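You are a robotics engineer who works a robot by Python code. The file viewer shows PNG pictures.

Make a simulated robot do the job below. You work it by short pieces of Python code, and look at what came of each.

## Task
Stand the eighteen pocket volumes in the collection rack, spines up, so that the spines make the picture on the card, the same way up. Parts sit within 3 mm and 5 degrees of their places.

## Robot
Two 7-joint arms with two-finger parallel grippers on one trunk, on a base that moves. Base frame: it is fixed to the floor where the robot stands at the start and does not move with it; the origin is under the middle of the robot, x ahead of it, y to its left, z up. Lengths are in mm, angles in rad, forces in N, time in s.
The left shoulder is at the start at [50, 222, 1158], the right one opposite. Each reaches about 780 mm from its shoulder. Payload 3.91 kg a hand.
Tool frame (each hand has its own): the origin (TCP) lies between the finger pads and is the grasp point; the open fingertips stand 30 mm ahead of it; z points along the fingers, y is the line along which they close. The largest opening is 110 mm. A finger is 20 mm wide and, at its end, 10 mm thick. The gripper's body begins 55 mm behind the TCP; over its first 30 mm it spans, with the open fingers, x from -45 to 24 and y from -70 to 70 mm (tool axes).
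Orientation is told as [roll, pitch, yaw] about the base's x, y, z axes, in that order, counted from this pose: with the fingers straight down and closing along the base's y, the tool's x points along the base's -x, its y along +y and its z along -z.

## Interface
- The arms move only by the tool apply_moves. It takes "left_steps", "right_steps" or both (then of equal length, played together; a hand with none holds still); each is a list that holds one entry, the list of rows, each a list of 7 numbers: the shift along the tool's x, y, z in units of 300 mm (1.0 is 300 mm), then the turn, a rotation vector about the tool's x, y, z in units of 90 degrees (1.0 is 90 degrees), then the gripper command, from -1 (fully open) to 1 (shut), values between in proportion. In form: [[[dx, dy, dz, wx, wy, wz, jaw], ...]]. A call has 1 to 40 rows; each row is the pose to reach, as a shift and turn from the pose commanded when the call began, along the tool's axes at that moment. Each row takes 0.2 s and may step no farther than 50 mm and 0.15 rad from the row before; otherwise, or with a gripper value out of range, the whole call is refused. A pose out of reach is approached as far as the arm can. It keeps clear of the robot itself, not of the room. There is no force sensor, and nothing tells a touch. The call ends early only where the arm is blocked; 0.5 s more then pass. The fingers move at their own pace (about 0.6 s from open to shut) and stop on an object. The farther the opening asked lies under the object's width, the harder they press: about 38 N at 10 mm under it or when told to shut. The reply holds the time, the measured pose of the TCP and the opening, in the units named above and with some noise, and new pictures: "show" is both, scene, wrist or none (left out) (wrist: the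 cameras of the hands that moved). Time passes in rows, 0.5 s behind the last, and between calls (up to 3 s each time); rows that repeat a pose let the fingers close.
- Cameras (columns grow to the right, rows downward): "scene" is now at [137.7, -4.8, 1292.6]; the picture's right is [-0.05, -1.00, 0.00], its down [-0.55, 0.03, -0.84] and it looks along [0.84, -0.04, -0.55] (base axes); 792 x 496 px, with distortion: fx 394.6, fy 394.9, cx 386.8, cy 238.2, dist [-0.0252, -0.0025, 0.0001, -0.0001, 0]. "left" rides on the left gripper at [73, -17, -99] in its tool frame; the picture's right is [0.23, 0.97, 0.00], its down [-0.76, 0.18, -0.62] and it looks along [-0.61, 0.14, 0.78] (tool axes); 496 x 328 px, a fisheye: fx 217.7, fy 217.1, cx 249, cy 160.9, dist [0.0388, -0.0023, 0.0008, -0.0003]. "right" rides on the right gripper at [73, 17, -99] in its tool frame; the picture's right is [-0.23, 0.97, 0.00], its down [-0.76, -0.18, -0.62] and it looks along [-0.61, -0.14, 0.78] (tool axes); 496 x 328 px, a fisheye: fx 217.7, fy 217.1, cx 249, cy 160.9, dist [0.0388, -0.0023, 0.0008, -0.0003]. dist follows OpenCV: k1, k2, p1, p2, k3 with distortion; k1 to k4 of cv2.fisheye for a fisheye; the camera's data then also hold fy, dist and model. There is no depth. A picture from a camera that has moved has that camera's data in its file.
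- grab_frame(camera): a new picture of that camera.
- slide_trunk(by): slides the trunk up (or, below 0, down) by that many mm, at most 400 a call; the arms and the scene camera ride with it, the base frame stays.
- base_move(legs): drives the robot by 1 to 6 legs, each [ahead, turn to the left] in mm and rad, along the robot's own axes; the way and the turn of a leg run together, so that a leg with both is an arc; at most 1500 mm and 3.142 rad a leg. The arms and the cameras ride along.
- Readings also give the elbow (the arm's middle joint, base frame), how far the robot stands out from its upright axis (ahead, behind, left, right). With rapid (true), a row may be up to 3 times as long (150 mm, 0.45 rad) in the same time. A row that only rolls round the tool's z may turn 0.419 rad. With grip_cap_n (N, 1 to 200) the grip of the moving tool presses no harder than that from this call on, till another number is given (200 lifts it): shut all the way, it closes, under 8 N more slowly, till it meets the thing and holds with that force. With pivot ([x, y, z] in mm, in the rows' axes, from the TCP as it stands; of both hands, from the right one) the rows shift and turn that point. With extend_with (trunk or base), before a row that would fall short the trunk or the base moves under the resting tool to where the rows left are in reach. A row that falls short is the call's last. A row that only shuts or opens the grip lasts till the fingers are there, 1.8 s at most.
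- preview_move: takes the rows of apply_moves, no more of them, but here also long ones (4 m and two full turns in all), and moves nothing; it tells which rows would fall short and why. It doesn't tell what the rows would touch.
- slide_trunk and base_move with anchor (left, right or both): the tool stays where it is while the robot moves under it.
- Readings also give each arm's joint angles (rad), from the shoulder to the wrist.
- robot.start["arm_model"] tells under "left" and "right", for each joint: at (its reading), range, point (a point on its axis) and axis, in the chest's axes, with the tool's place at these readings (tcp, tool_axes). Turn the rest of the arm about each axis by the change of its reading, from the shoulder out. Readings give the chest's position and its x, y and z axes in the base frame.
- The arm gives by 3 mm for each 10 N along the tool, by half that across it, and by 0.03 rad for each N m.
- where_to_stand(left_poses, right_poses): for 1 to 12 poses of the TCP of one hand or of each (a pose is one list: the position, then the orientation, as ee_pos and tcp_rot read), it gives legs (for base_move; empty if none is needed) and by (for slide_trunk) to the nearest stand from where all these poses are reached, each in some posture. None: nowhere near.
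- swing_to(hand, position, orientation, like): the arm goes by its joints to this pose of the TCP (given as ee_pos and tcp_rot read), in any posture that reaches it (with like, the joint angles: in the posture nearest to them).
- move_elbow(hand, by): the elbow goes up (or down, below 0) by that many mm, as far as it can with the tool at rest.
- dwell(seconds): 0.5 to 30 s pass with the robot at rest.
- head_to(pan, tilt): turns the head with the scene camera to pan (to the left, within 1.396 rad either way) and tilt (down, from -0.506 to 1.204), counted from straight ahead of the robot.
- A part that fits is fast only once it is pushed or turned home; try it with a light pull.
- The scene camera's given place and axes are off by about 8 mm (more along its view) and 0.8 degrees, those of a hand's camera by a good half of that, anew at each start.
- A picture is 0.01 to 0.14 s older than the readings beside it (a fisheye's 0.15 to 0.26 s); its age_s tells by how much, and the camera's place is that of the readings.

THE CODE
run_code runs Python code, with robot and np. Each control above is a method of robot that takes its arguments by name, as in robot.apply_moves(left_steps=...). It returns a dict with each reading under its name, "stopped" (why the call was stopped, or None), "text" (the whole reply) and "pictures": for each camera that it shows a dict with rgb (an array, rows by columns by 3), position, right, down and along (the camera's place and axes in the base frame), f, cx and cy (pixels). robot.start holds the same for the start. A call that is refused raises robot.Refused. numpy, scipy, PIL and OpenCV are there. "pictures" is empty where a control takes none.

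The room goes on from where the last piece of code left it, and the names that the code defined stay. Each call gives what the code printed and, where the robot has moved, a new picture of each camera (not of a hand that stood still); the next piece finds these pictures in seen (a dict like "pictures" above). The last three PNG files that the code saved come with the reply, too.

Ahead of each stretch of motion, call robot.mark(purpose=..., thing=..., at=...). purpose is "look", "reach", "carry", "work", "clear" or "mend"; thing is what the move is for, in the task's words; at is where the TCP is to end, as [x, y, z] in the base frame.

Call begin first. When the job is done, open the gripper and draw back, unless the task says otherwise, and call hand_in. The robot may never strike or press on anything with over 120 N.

Request:
begin()

```text
The code runs in /workdir/runs/start0.
clock: 0.0
left_ee_pos: [484.8, 178.1, 1216.8]
left_tcp_rot: [0.001, -0.002, 0.0]
left_gripper_width: 110.0
left_joint angles: [2.068, 0.511, -1.534, 1.222, -1.237, 1.972, -2.353]
left_elbow: [287.1, 347.8, 1289.2]
right_ee_pos: [300.0, -162.4, 1193.7]
right_tcp_rot: [-0.001, 0.0, 0.001]
right_gripper_width: 109.8
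right_joint angles: [1.953, 0.763, -1.157, 2.033, -0.967, 2.011, -1.672]
right_elbow: [255.3, -413.8, 1252.6]
trunk travel left (down, up): [-400.0, 82.0]
robot x, y, heading: [1.2, 0.7, 0.003]
stands out: [533.0, 293.0, 414.0, 483.0]
chest position: [0.3, -0.4, 1157.0]
chest axes: [[1.0, 0.0, 0.0], [0.0, 1.0, 0.0], [0.0, 0.0, 1.0]]
head pan, tilt: [-0.049, 0.578]
at 0 s; pictures: scene, right, left
```

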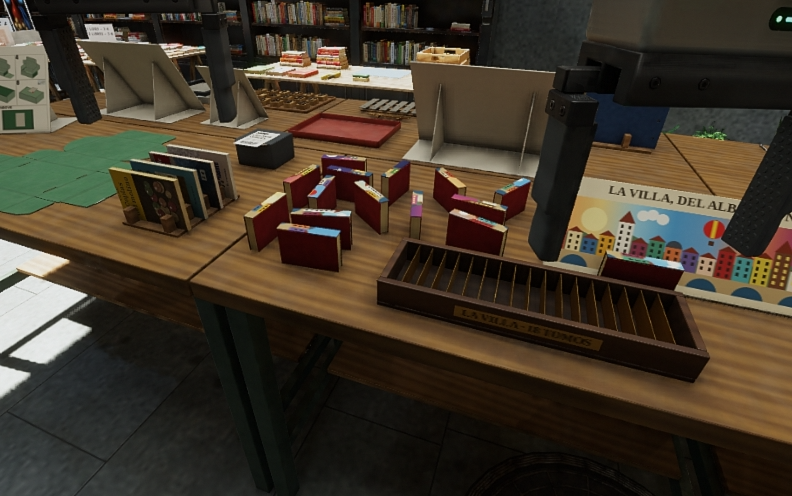

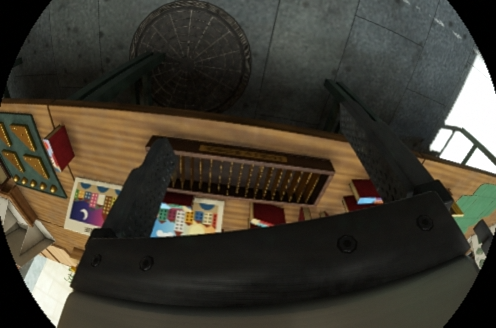

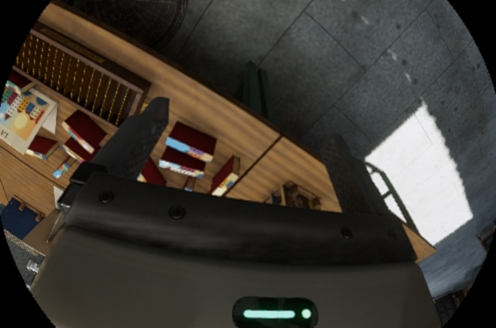

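```python
import cv2, json
from PIL import Image
s=robot.start
for k,v in s.items():
    if k=='pictures': 
        for c,p in v.items():
            print(c,{kk:(vv if kk!='rgb' else vv.shape) for kk,vv in p.items()})
    elif k!='text': print(k,v)
print([m for m in dir(robot) if not m.startswith('_')])
p=s['pictures']['scene']
Image.fromarray(p['rgb']).resize((1584,992),Image.LANCZOS).save('s0.png')
```

```text
stopped None
clock 0.0
left_ee_pos [484.8, 178.1, 1216.8]
left_tcp_rot [0.001, -0.002, 0.0]
left_gripper_width 110.0
left_joint angles [2.068, 0.511, -1.534, 1.222, -1.237, 1.972, -2.353]
left_elbow [287.1, 347.8, 1289.2]
right_ee_pos [300.0, -162.4, 1193.7]
right_tcp_rot [-0.001, 0.0, 0.001]
right_gripper_width 109.8
right_joint angles [1.953, 0.763, -1.157, 2.033, -0.967, 2.011, -1.672]
right_elbow [255.3, -413.8, 1252.6]
trunk travel left (down, up) [-400.0, 82.0]
robot x, y, heading [1.2, 0.7, 0.003]
stands out [533.0, 293.0, 414.0, 483.0]
chest position [0.3, -0.4, 1157.0]
chest axes [[1.0, 0.0, 0.0], [0.0, 1.0, 0.0], [0.0, 0.0, 1.0]]
head pan, tilt [-0.049, 0.578]
scene {'position': array([ 137.7,   -4.8, 1292.6]), 'right': array([-0.0489, -0.9988,  0.    ]), 'down': array([-0.5459,  0.0267, -0.8374]), 'along': array([ 0.8364, -0.0409, -0.5465]), 'f': 394.6, 'cx': 386.8, 'cy': 238.2, 'fy': 394.9, 'dist': array([-0.0252, -0.0025,  0.0001, -0.0001,  0.    ]), 'model': 'radial', 'age_s': 0.039, 'rgb': (496, 792, 3)}
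right {'position': array([ 227.2, -144. , 1291.8]), 'right': array([2.269e-01, 9.739e-01, 2.000e-04]), 'down': array([ 0.7611, -0.1775,  0.6238]), 'along': array([ 0.6076, -0.1413, -0.7816]), 'f': 217.7, 'cx': 249.0, 'cy': 160.9, 'fy': 217.1, 'dist': array([ 0.0388, -0.0023,  0.0008, -0.0003]), 'model': 'fisheye', 'age_s': 0.243, 'rgb': (328, 496, 3)}
left {'position': array([ 411.3,  162.5, 1313.5]), 'right': array([-2.282e-01,  9.736e-01, -3.000e-04]), 'down': array([0.7612, 0.1786, 0.6234]), 'along': array([ 0.607 ,  0.142 , -0.7819]), 'f': 217.7, 'cx': 249.0, 'cy': 160.9, 'fy': 217.1, 'dist': array([ 0.0388, -0.0023,  0.0008, -0.0003]), 'model': 'fisheye', 'age_s': 0.223, 'rgb': (328, 496, 3)}
arm_model {'left': {'at': [2.06769, 0.51103, -1.53484, 1.22208, -1.23796, 1.97187, -2.35323], 'range': [[-1.15192, 2.96706], [-0.40143, 2.56563], [-2.56563, 2.56563], [0.03491, 2.51327], [-2.86234, 2.86234], [-2.00713, 2.00713], [-3.00197, 3.00197]], 'point': [[50.0, 157.8, 0.0], [50.0, 222.2, 0.0], [118.5, 265.9, 37.1], [286.4, 350.3, 129.0], [357.9, 305.4, 171.0], [485.1, 177.7, 247.6], [485.1, 177.6, 192.6]], 'axis': [[0.0, -1.0, 0.0], [-0.4767, 0.0, 0.8791], [-0.7668, -0.489, -0.4158], [0.4918, -0.0313, -0.8701], [-0.6496, 0.6522, -0.3907], [0.7086, 0.7056, -0.0003], [0.0001, 0.0004, 1.0]], 'slides': [False, False, False, False, False, False, False], 'tcp': [485.1, 177.6, 57.6], 'tool_axes': [[-1.0, -0.0009, 0.0001], [-0.0009, 1.0, -0.0004], [-0.0001, -0.0004, -1.0]]}, 'right': {'at': [1.95372, 0.76323, -1.15698, 2.03313, -0.96726, 2.00992, -1.67255], 'range': [[-1.15192, 2.96706], [-0.40143, 2.56563], [-2.56563, 2.56563], [0.03491, 2.51327], [-2.86234, 2.86234], [-2.00713, 2.00713], [-3.00197, 3.00197]], 'point': [[50.0, -157.8, 0.0], [50.0, -222.2, 0.0], [109.8, -284.0, 24.1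], [258.2, -414.7, 92.5], [282.6, -338.2, 142.0], [300.6, -161.9, 225.2], [300.6, -161.9, 170.2]], 'axis': [[0.0, -1.0, 0.0], [0.3736, 0.0, -0.9276], [0.6702, -0.6913, 0.27], [-0.5999, -0.2906, 0.7454], [0.0921, 0.9004, 0.4251], [-0.9948, 0.1016, 0.0003], [-0.0003, 0.0, -1.0]], 'slides': [False, False, False, False, False, False, False], 'tcp': [300.6, -161.9, 35.2], 'tool_axes': [[-1.0, 0.0, 0.0003], [0.0, 1.0, 0.0], [-0.0003, 0.0, -1.0]]}}
['Refused', 'start']
at 0 s; pictures: s0.png
```

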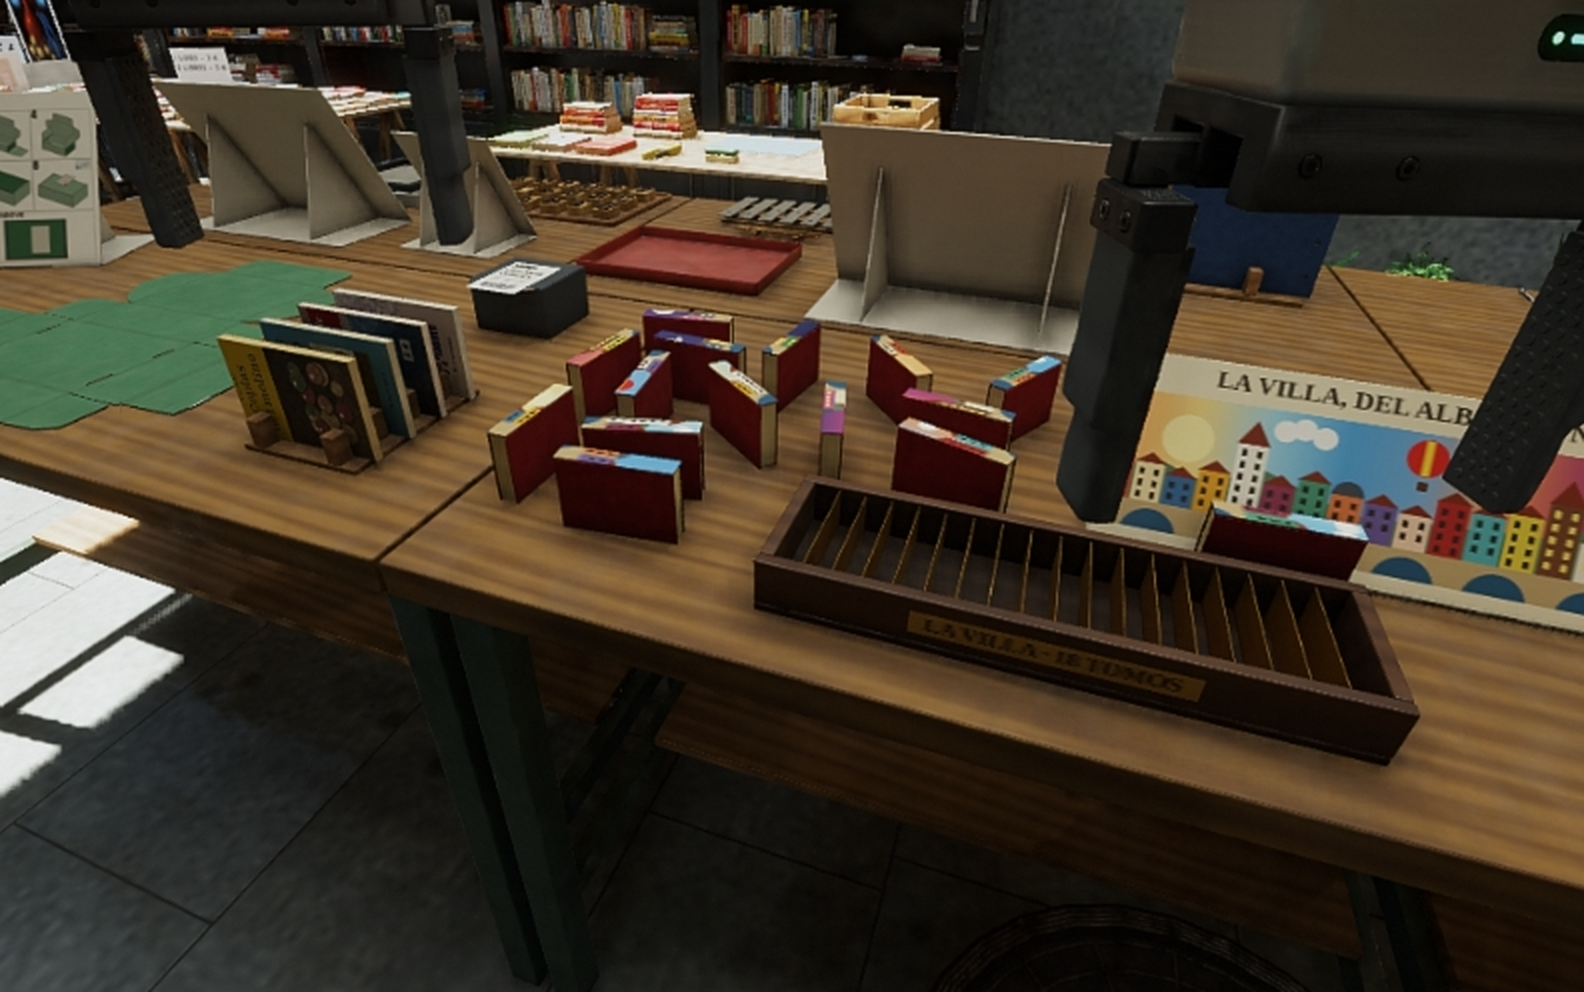

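```python
def ray(p,u,v):
    K=np.array([[p['f'],0,p['cx']],[0,p['fy'],p['cy']],[0,0,1.]])
    pt=np.array([[[u,v]]],float)
    if p['model']=='fisheye':
        xd=np.array([(u-p['cx'])/p['f'],(v-p['cy'])/p['fy']]); td=np.linalg.norm(xd); k=p['dist']; t=td
        for i in range(20):
            t=td/(1+k[0]*t**2+k[1]*t**4+k[2]*t**6+k[3]*t**8)
        d=np.array([*(xd/max(td,1e-9)*np.sin(t)),np.cos(t)])
    else:
        x=cv2.undistortPoints(pt,K,np.array(p['dist'],float))[0,0]; d=np.array([x[0],x[1],1.])
    d=d[0]*np.array(p['right'])+d[1]*np.array(p['down'])+d[2]*np.array(p['along'])
    return np.array(p['position'],float),d/np.linalg.norm(d)
def onz(p,u,v,z):
    o,d=ray(p,u,v); return o+d*(z-o[2])/d[2]
def proj(p,P):
    P=np.asarray(P,float); q=P-np.array(p['position'])
    x=q@np.array(p['right']);y=q@np.array(p['down']);z=q@np.array(p['along'])
    k=p['dist']
    if p['model']=='fisheye':
        r=np.hypot(x,y); t=np.arctan2(r,z); td=t*(1+k[0]*t**2+k[1]*t**4+k[2]*t**6+k[3]*t**8)
        a=x/np.maximum(r,1e-9)*td;b=y/np.maximum(r,1e-9)*td
    else:
        x=x/z;y=y/z;r2=x*x+y*y; f=1+k[0]*r2+k[1]*r2**2+k[4]*r2**3
        a=x*f+2*k[2]*x*y+k[3]*(r2+2*x*x); b=y*f+k[2]*(r2+2*y*y)+2*k[3]*x*y
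    return np.stack([a*p['f']+p['cx'],b*p['fy']+p['cy']],-1)
def tri(obs):
    A=np.zeros((3,3));b=np.zeros(3)
    for p,u,v in obs:
        o,d=ray(p,u,v);M=np.eye(3)-np.outer(d,d);A+=M;b+=M@o
    X=np.linalg.solve(A,b)
    return X,[np.round(proj(p,X)-[u,v],1) for p,u,v in obs]
def crop(p,u0,v0,u1,v1,s,name,gamma=1.0,grid=True,step=10):
    im=p['rgb'] if isinstance(p,dict) else p
    c=im[v0:v1,u0:u1].astype(np.float32)/255
    c=(np.clip(c,0,1)**gamma*255).astype(np.uint8)
    c=cv2.resize(c,None,fx=s,fy=s,interpolation=cv2.INTER_CUBIC)
    if grid:
        for u in range((u0+step-1)//step*step,u1,step):
            x=int((u-u0+.5)*s); cv2.line(c,(x,0),(x,6),(255,255,0),1)
            if u%(2*step)==0: cv2.putText(c,str(u),(x-10,18),0,.4,(255,255,0),1)
        for v in range((v0+step-1)//step*step,v1,step):
            y=int((v-v0+.5)*s); cv2.line(c,(0,y),(6,y),(255,255,0),1)
            if v%(2*step)==0: cv2.putText(c,str(v),(8,y+4),0,.4,(255,255,0),1)
    Image.fromarray(c).save(name)
S0=s['pictures']['scene'];R0=s['pictures']['right'];L0=s['pictures']['left']
crop(R0,0,80,400,280,4,'a.png',.7)
crop(L0,0,0,320,240,4,'b.png',.7)
crop(S0,230,140,550,290,5,'c.png',.8)
```

```text
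at 0 s; pictures: a.png, b.png, c.png
```

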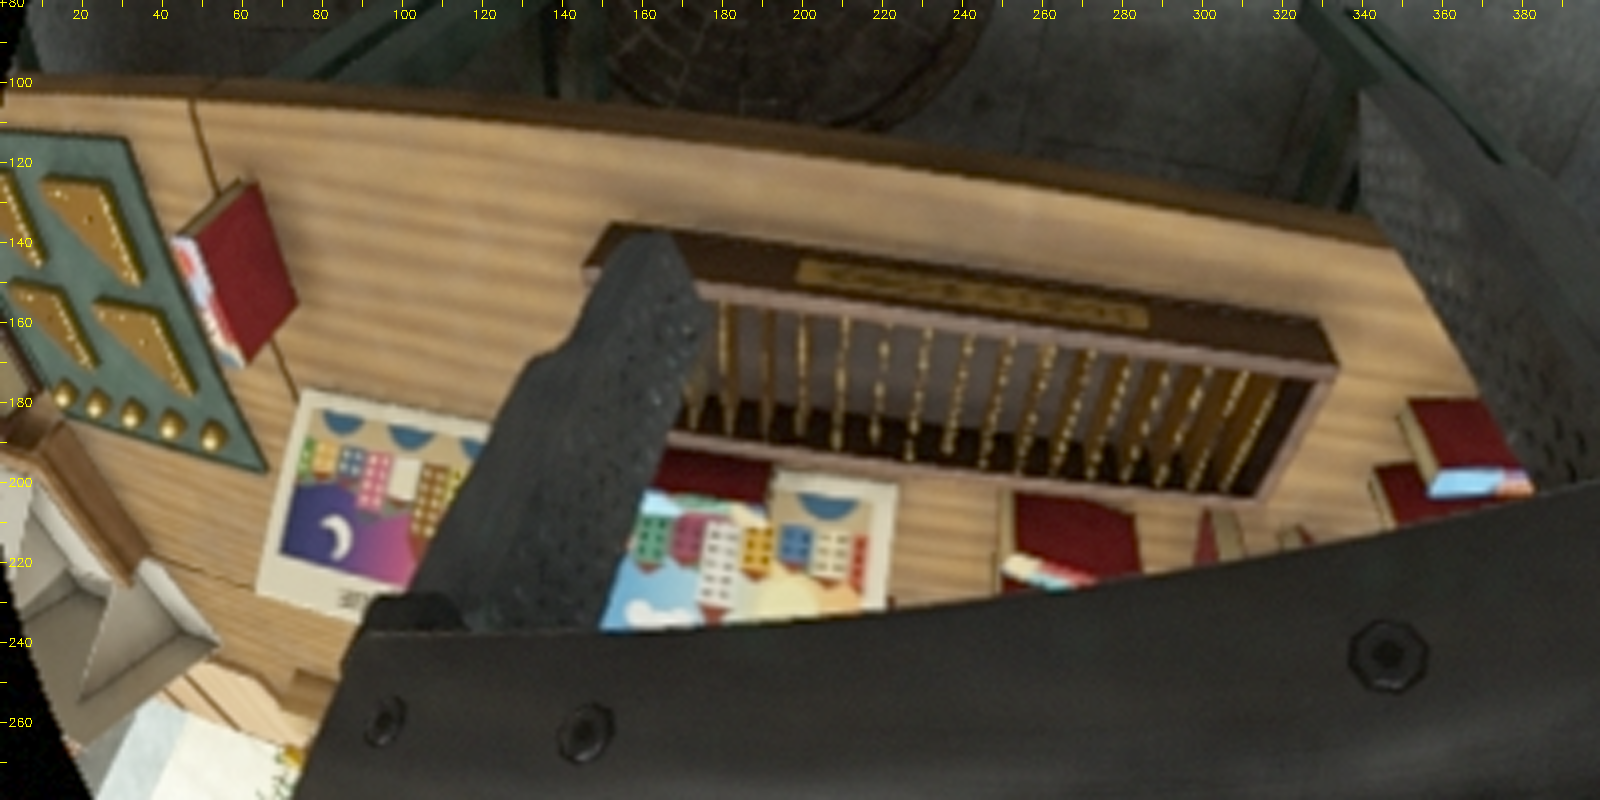

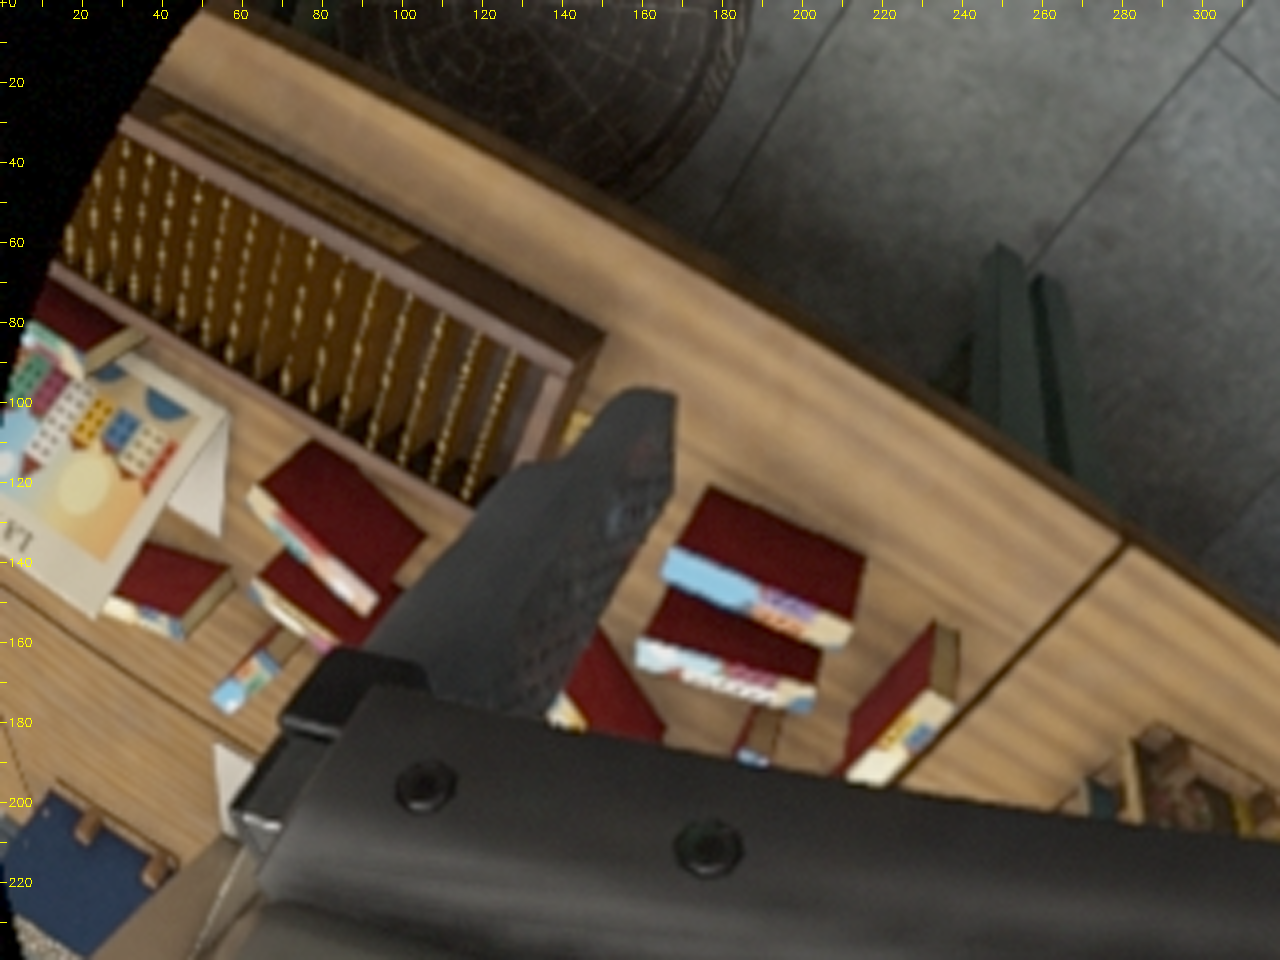

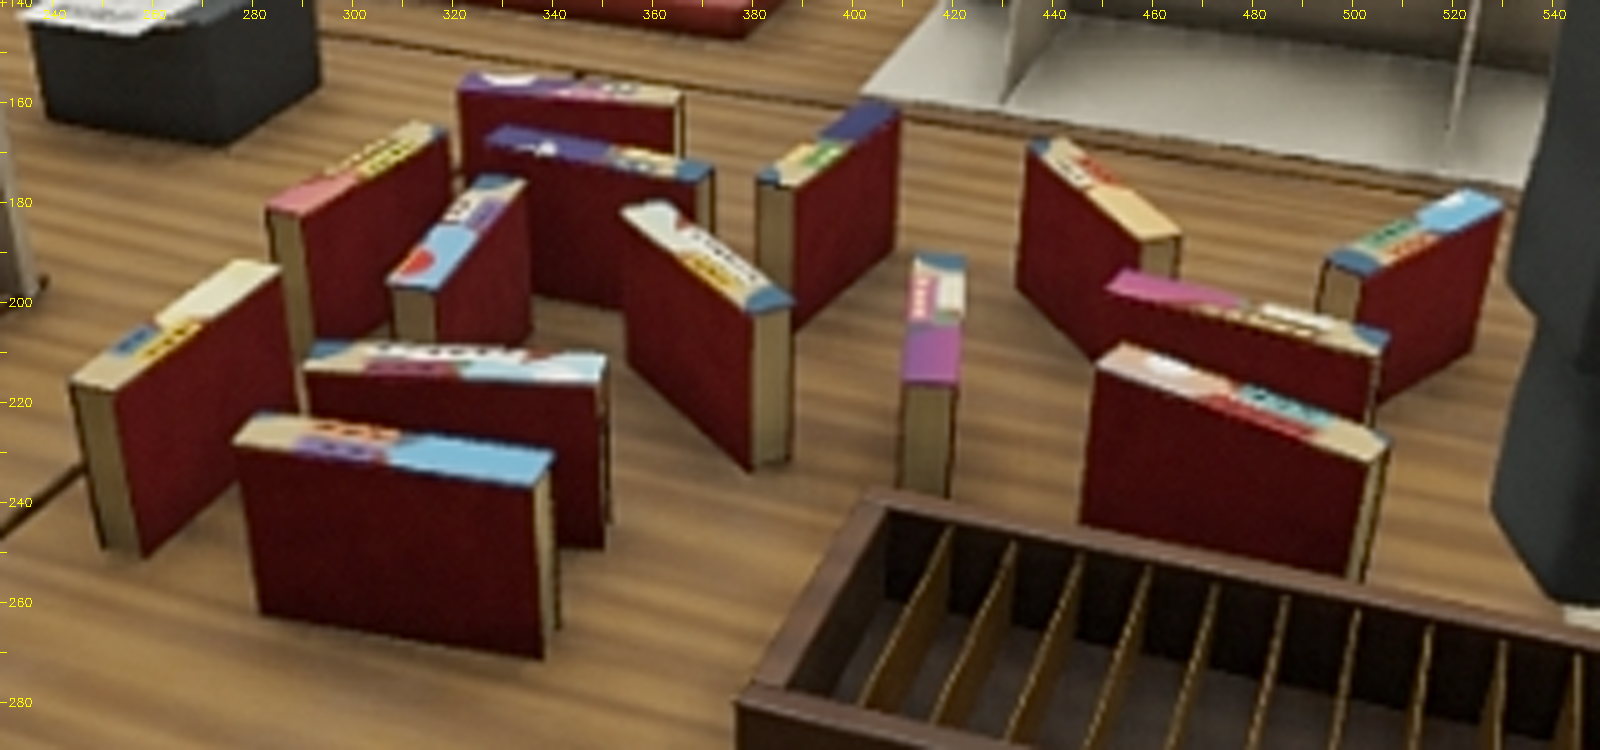

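```python
# rack front-left top outer corner, bottom corner
print(tri([(S0,377,280),(R0,333.5,172),(L0,141.5,92)]))
print(tri([(S0,377.5,303),(R0,329,159.5),(L0,151,83)]))
print(tri([(S0,709,357),(R0,145,146)]))
print(tri([(S0,694,381),(R0,152,135.5)]))
print('table joint',tri([(S0,191,281),(L0,281,134.5)]))
print('book2 top', tri([(S0,336.5,237),(L0,166.5,136.5),(R0,358.5,197)]))
print('book2 bot', tri([(S0,338,271),(L0,177,121),(R0,351,179)]))
print('book2 bot', tri([(S0,281.5,262),(L0,215.5,138.5)]))
robot.mark(purpose='look',thing='pocket volumes and card',at=[300,-162,1194])
r=robot.head_to(pan=-0.65,tilt=0.62); S1=r['pictures']['scene']; print(r['text'])
Image.fromarray(S1['rgb']).resize((1584,992),Image.LANCZOS).save('a.png')
```

```text
(array([596.09098234, -17.39644644, 918.10514419]), [array([3.2, 0.5]), array([ 1.6, -0.6]), array([0.2, 1. ])])
(array([592.79558264, -16.11866647, 873.76361477]), [array([2.2, 1.2]), array([ 1.5, -0.6]), array([-0.5,  1.3])])
(array([ 442.4126312 , -439.82819544,  894.41340923]), [array([7.8, 3.6]), array([3.2, 1.6])])
(array([ 443.3328448 , -441.39670698,  845.30171093]), [array([6.6, 3.4]), array([2.7, 1.5])])
table joint (array([653.89197546, 294.27817912, 880.89559082]), [array([-1.2,  0.4]), array([-0.8,  0.2])])
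book2 top (array([677.28958442,  47.04224937, 943.9657763 ]), [array([2.1, 0.4]), array([-0.3,  1.3]), array([ 1.2, -1. ])])
book2 bot (array([678.01721373,  50.02806694, 874.15959802]), [array([1.6, 0.3]), array([-0.5,  1.3]), array([ 1.1, -1.1])])
book2 bot (array([694.57343606, 149.37785944, 886.23635112]), [array([ 0.6, -0.4]), array([ 0.5, -0.2])])
clock: 1.4
left_ee_pos: [484.8, 178.1, 1216.8]
left_tcp_rot: [0.001, -0.002, 0.002]
left_gripper_width: 110.0
left_joint angles: [2.068, 0.511, -1.534, 1.222, -1.237, 1.972, -2.353]
left_elbow: [287.1, 347.8, 1289.2]
right_ee_pos: [300.0, -162.4, 1193.7]
right_tcp_rot: [-0.001, 0.0, 0.001]
right_gripper_width: 109.8
right_joint angles: [1.953, 0.763, -1.157, 2.033, -0.967, 2.011, -1.672]
right_elbow: [255.3, -413.8, 1252.6]
trunk travel left (down, up): [-400.0, 82.0]
robot x, y, heading: [1.2, 0.7, 0.003]
stands out: [533.0, 293.0, 414.0, 483.0]
chest position: [0.3, -0.4, 1157.0]
chest axes: [[1.0, 0.0, 0.0], [0.0, 1.0, 0.0], [0.0, 0.0, 1.0]]
head pan, tilt: [-0.651, 0.618]
at 1 s; pictures: scene, a.png
```

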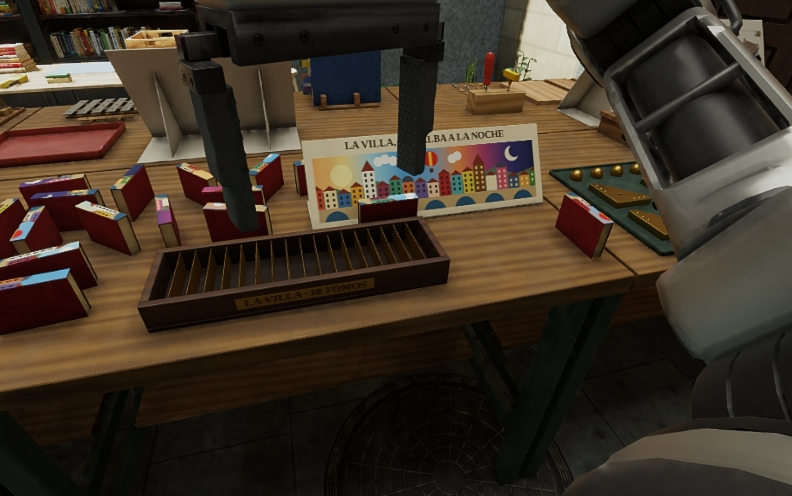

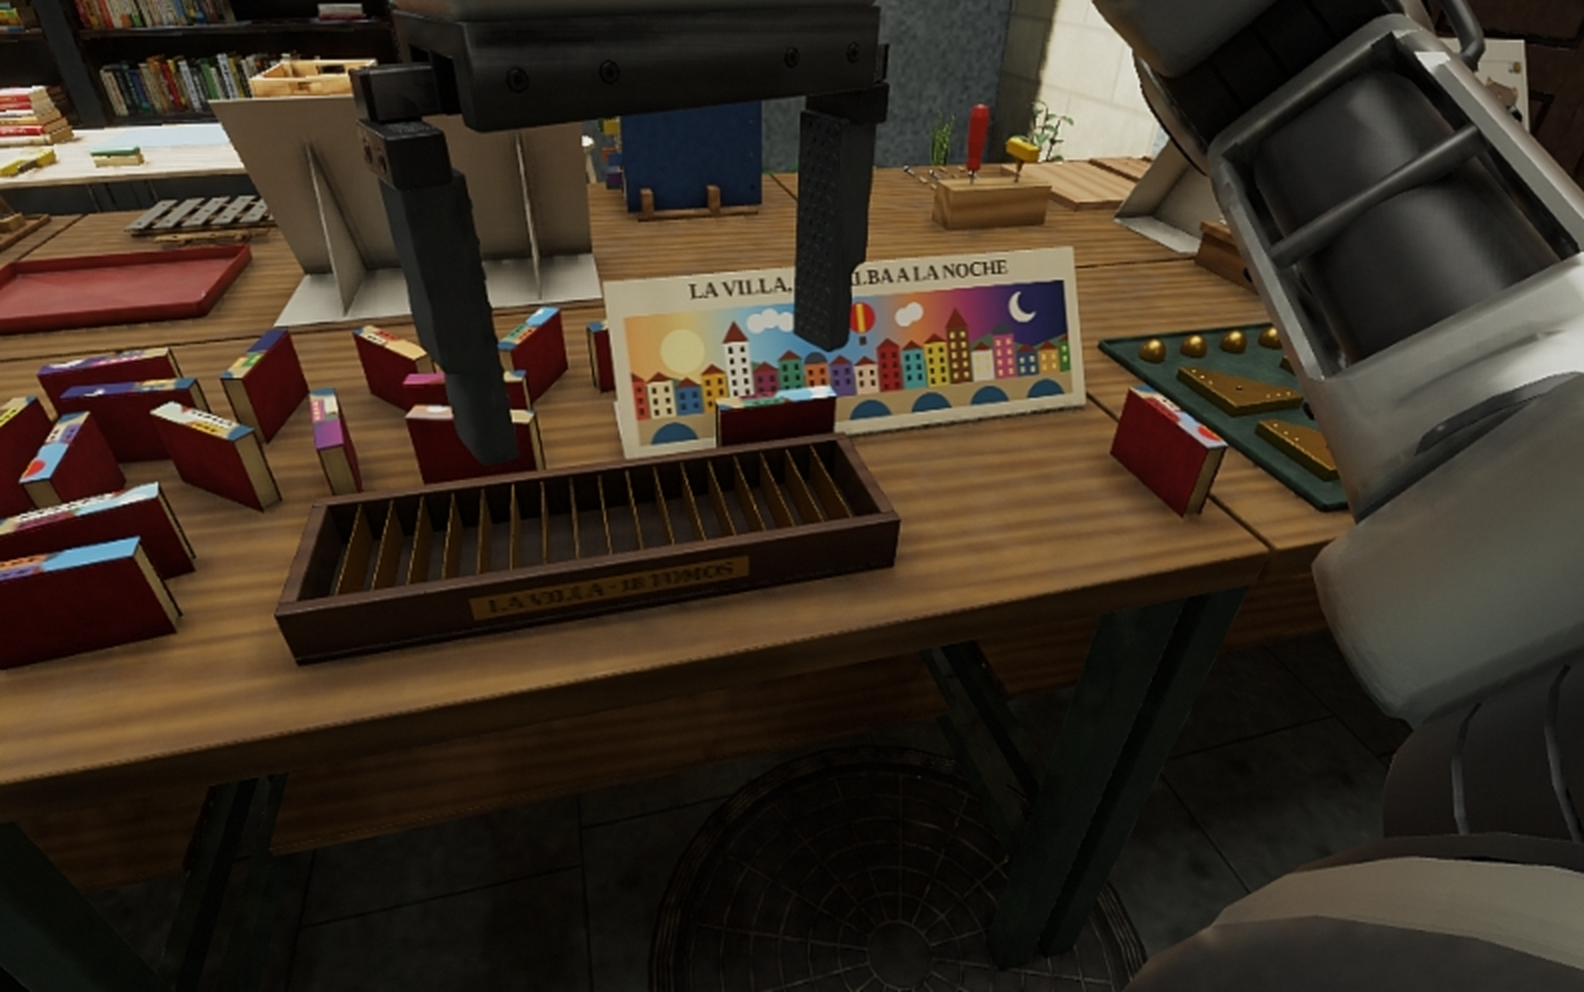

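```python
def avg(cam,n=8):
    ps=[robot.grab_frame(camera=cam) for i in range(n)]
    ps=[q['pictures'][cam] if 'pictures' in q else q for q in ps]
    p=dict(ps[-1]); p['f32']=np.mean([q['rgb'].astype(np.float32) for q in ps],0); p['rgb']=np.clip(p['f32']+.5,0,255).astype(np.uint8)
    return p
S1=avg('scene');R0=avg('right');L0=avg('left')
print({k:v for k,v in S1.items() if k not in('rgb','f32')})
crop(S1,285,110,555,240,6,'a.png',.9)
crop(S1,0,140,320,300,5,'b.png',.8)
crop(L0,0,60,200,230,7,'c.png',.7)
```

```text
{'position': array([ 116.7,  -58.3, 1288.7]), 'right': array([-0.6055, -0.7959,  0.    ]), 'down': array([-0.4611,  0.3508, -0.8151]), 'along': array([ 0.6487, -0.4935, -0.5793]), 'f': 394.6, 'cx': 386.8, 'cy': 238.2, 'fy': 394.9, 'dist': array([-0.0252, -0.0025,  0.0001, -0.0001,  0.    ]), 'model': 'radial', 'age_s': 0.04}
at 1 s; pictures: a.png, b.png, c.png
```

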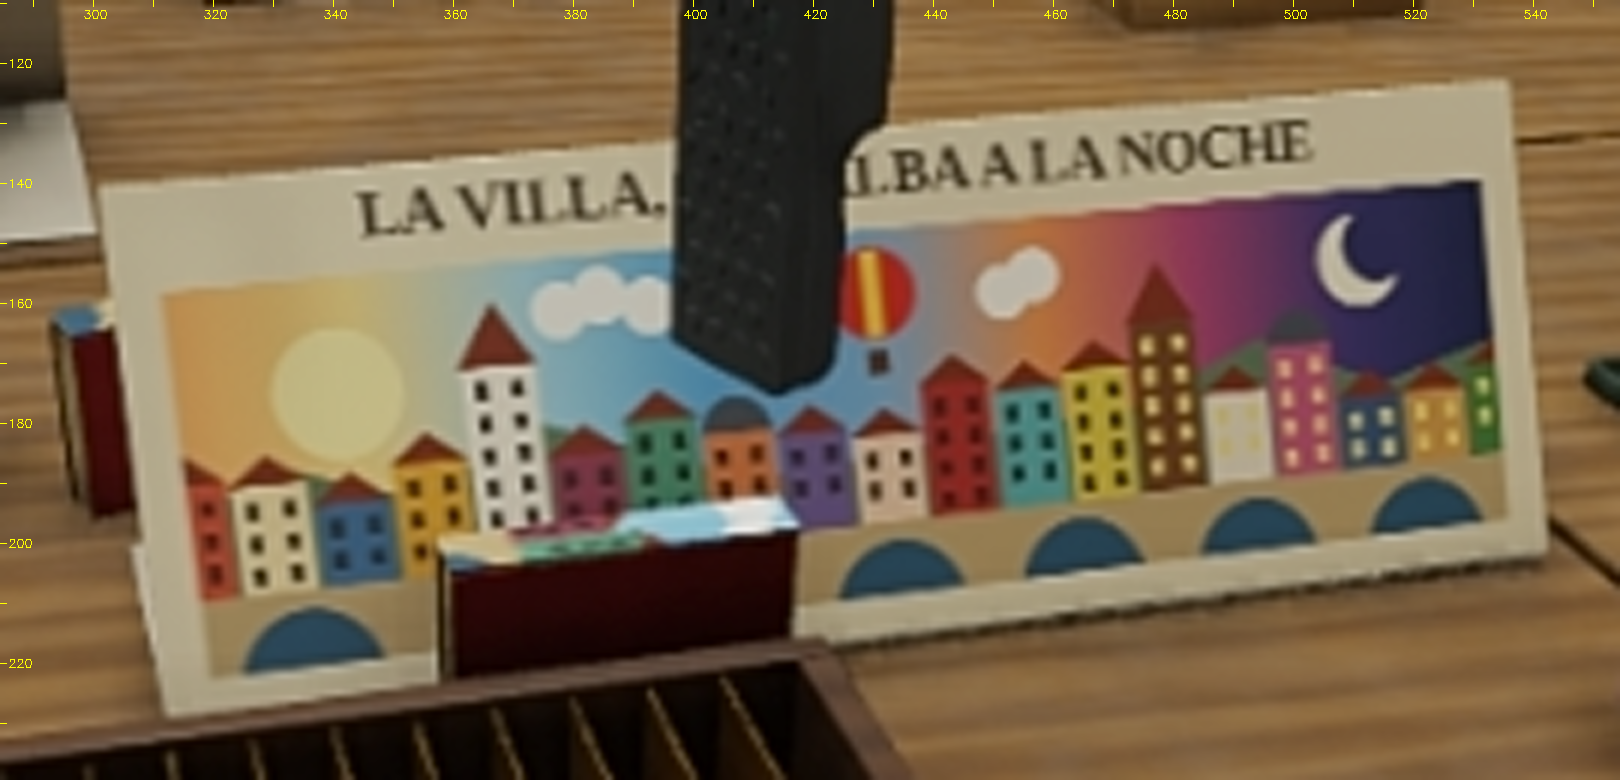

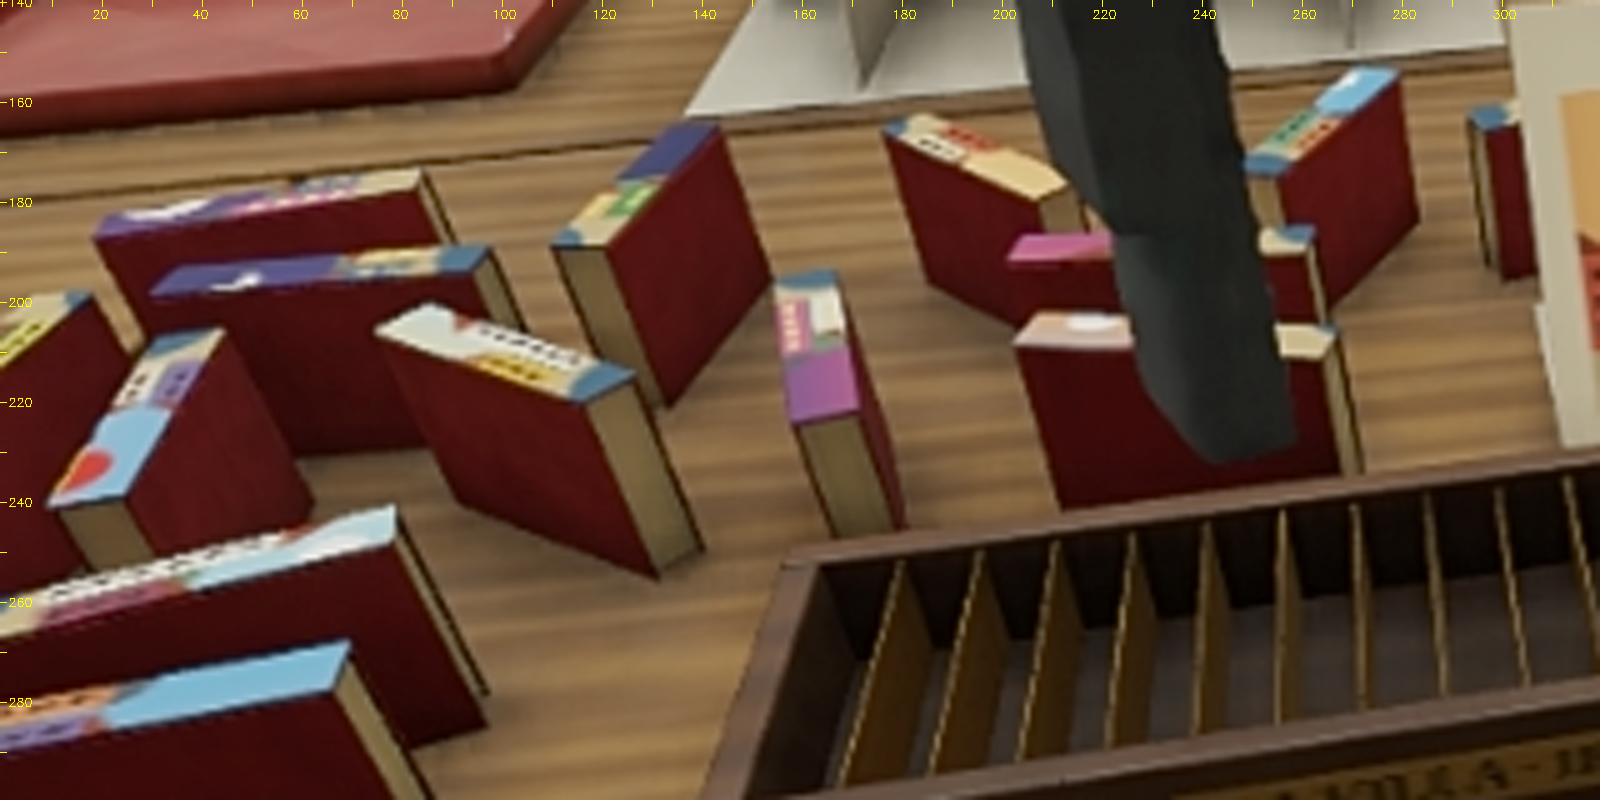

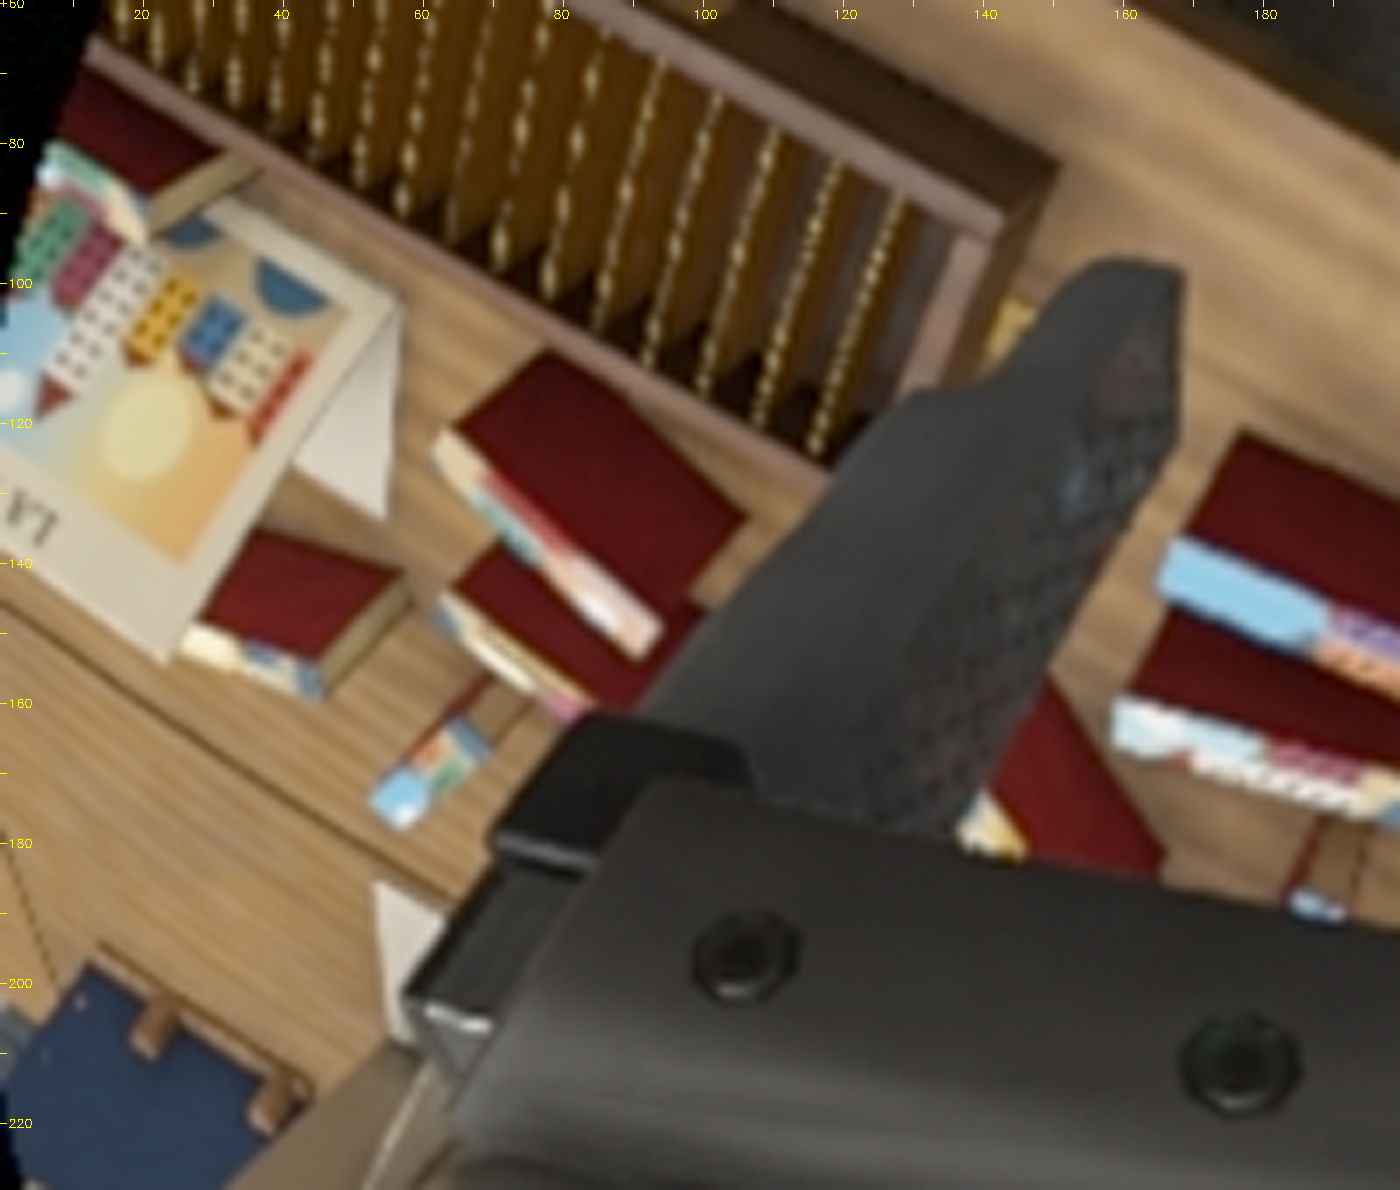

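```python
S0['f32']=S0['rgb'].astype(np.float32)
print(tri([(S0,377,280),(S1,138,304),(R0,333.5,172),(L0,142.5,92)]))
print(tri([(S0,377.5,303),(S1,148.5,331),(R0,329,159.5),(L0,151,83)]))
print(tri([(S0,709,357),(S1,450,259.5),(R0,145,146)]))
print(tri([(S0,694,381),(S1,446,282.5),(R0,152,135.5)]))
def ortho(p,z,x0,x1,y0,y1,res=1.0,ang=0.,org=(0,0)):
    # picture up = +w, picture left = +u ; frame turned by ang
    w=np.arange(x1,x0,-res);u=np.arange(y1,y0,-res)
    W,U=np.meshgrid(w,u,indexing='ij')
    X=org[0]+W*np.cos(ang)-U*np.sin(ang);Y=org[1]+W*np.sin(ang)+U*np.cos(ang)
    uv=proj(p,np.stack([X,Y,np.full_like(X,z)],-1)).astype(np.float32)
    im=cv2.remap(p['rgb'],uv[...,0],uv[...,1],cv2.INTER_CUBIC)
    return im
def gridon(im,x0,x1,y0,y1,res,step=50,col=(0,255,0)):
    im=im.copy()
    for x in range(int(np.ceil(x0/step))*step,int(x1),step):
        r=int((x1-x)/res); cv2.putText(im,str(x),(2,r+4),0,.4,col,1)
        for y in range(int(np.ceil(y0/step))*step,int(y1),step):
            c=int((y1-y)/res); cv2.circle(im,(c,r),1,col,-1)
    for y in range(int(np.ceil(y0/step))*step,int(y1),step):
        c=int((y1-y)/res); cv2.putText(im,str(y),(c-12,12),0,.4,col,1)
    return im
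def gam(im,g): return ((im/255.)**g*255).astype(np.uint8)
for p,n in((S0,'a.png'),(S1,'b.png')):
    im=ortho(p,944,300,1050,-800,350,.75)
    Image.fromarray(gridon(gam(im,.75),300,1050,-800,350,.75)).save(n)
```

```text
(array([596.55975957, -17.80546667, 920.84078147]), [array([ 3.5, -1.2]), array([-0.8,  6. ]), array([1.8, 0.3]), array([-1.5,  1.6])])
(array([592.07985856, -16.54549019, 877.56279276]), [array([ 2.5, -0.3]), array([0.1, 4.2]), array([1.8, 0.1]), array([-1.3,  1.5])])
(array([ 435.88291795, -427.89617548,  907.08687159]), [array([7.4, 1.5]), array([2. , 0.8]), array([4.1, 1.5])])
(array([ 436.68659384, -428.05201471,  859.90176786]), [array([5.5, 1.2]), array([2.9, 0.4]), array([3.9, 1.3])])
at 1 s; pictures: a.png, b.png
```

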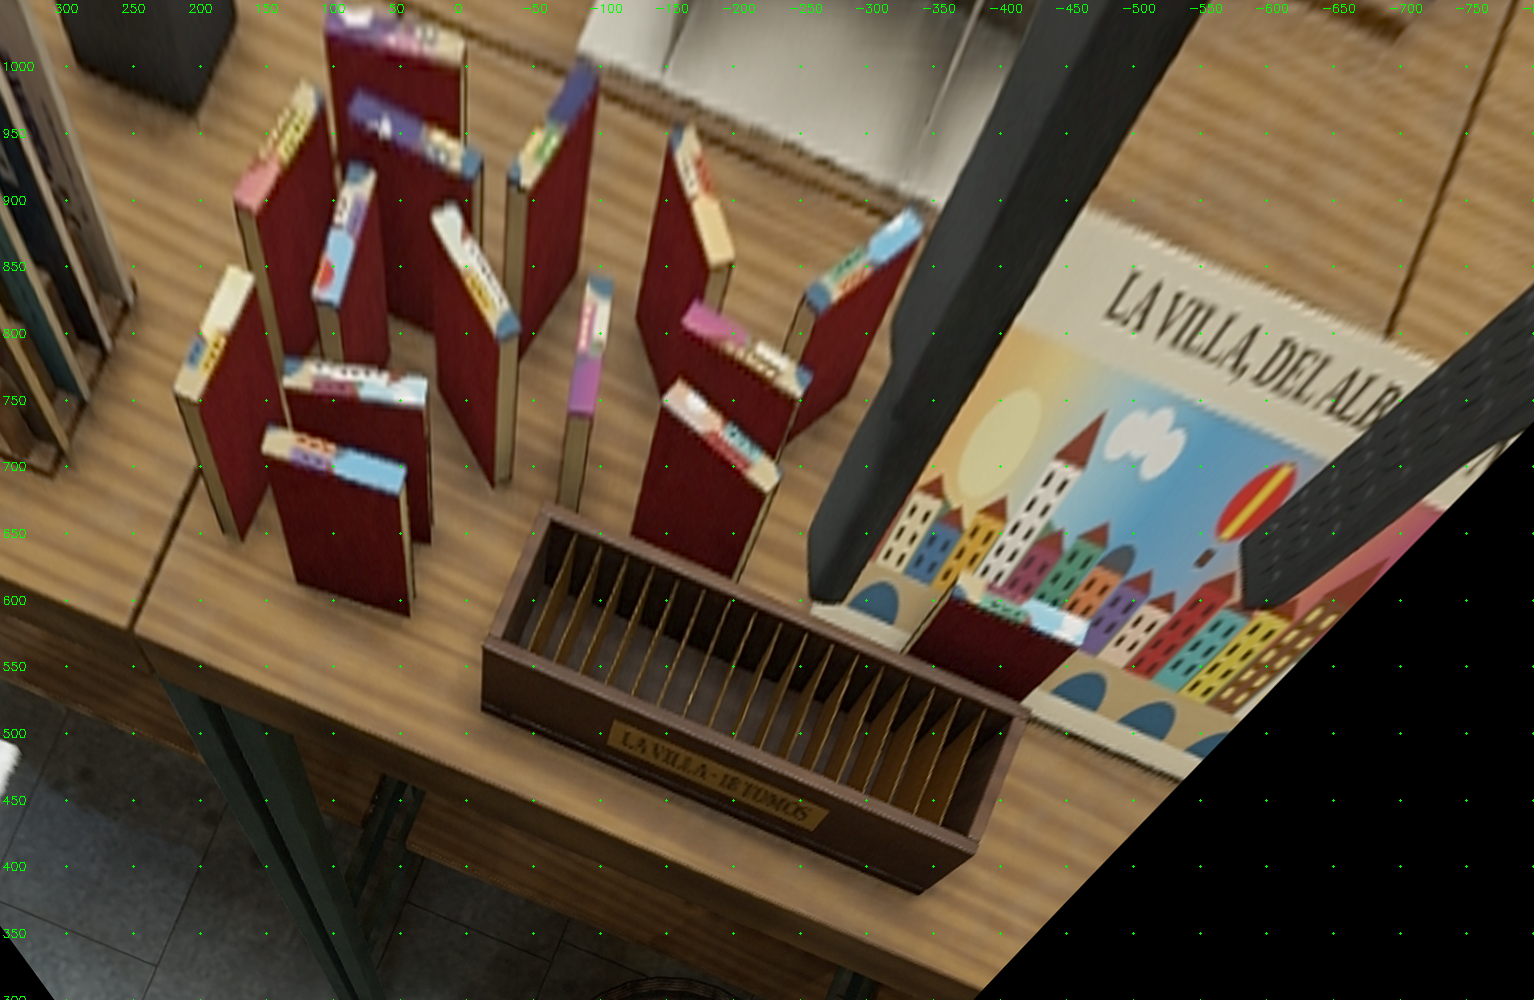

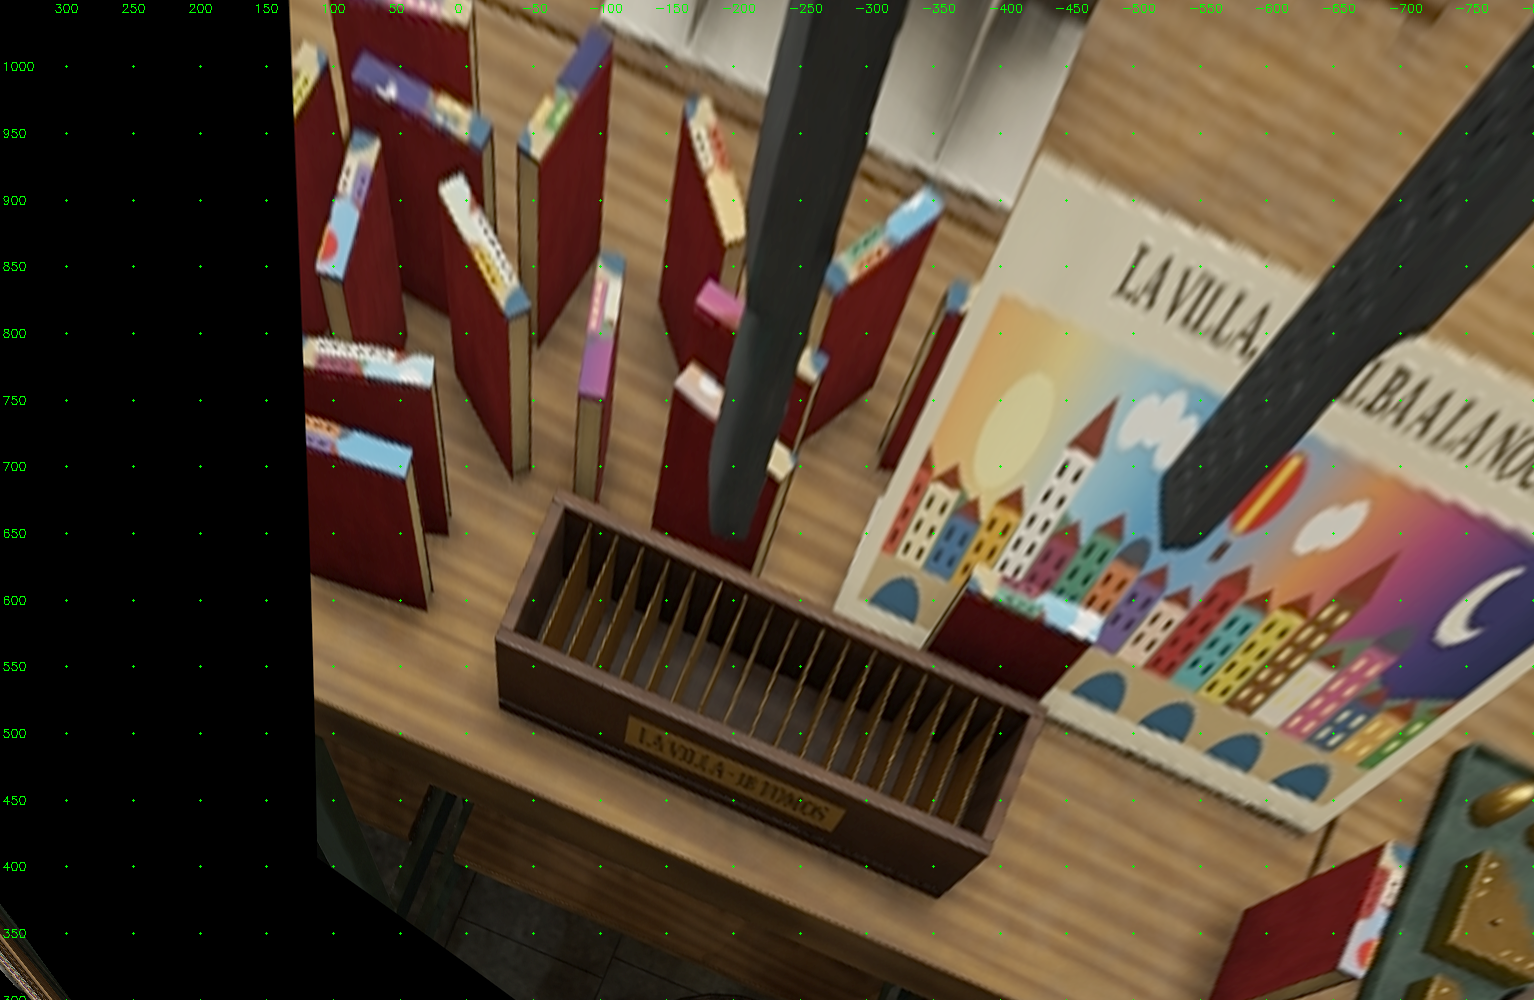

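```python
for i in range(3):
    q=robot.grab_frame(camera='left'); print(q.keys()); p=q['pictures']['left']; print(p['position'],p['right'],p['down'],p['age_s'])
print(q['text'])
a=-0.396
for poses in ([[1020,45,945,0,0,0]],[[1020,45,945,0,0,0],[520,-400,945,0,0,1.17]],[[950,-70,945,0,0,1.17],[500,-420,945,0,0,1.17]]):
    try:
        r=robot.where_to_stand(left_poses=poses); print(r['text'])
    except Exception as e: print(e)
try:
    r=robot.where_to_stand(right_poses=[[855,-300,945,0,0,0.6]]); print(r['text'],r.keys())
except Exception as e: print(e)
crop(S0,150,260,792,496,2,'a.png',.45,step=20)
crop(S1,0,260,792,496,2,'b.png',.45,step=20)
Image.fromarray(np.hstack([gam(R0['rgb'],.6),gam(L0['rgb'],.6)])).resize((1984,656),Image.LANCZOS).save('c.png')
```

```text
dict_keys(['stopped', 'text', 'taken', 'pictures'])
[ 411.3  162.5 1313.5] [-2.282e-01  9.736e-01 -3.000e-04] [0.7612 0.1786 0.6234] 0.223
dict_keys(['stopped', 'text', 'taken', 'pictures'])
[ 411.3  162.5 1313.5] [-2.282e-01  9.736e-01 -3.000e-04] [0.7612 0.1786 0.6234] 0.223
dict_keys(['stopped', 'text', 'taken', 'pictures'])
[ 411.3  162.5 1313.5] [-2.282e-01  9.736e-01 -3.000e-04] [0.7612 0.1786 0.6234] 0.223
taken
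legs: [[450.0, 0.0], [0.0, -0.524]]
by: -200.0
legs: [[300.0, 0.0], [0.0, -1.047]]
by: 0.0
legs: [[0.0, -0.244], [309.2, 0.0], [0.0, -0.803]]
by: 0.0
legs: [[0.0, 0.197], [382.4, 0.0], [0.0, -0.197]]
by: 0.0 dict_keys(['stopped', 'text', 'legs', 'by', 'pictures'])
at 1 s; pictures: scene, a.png, b.png, c.png
```

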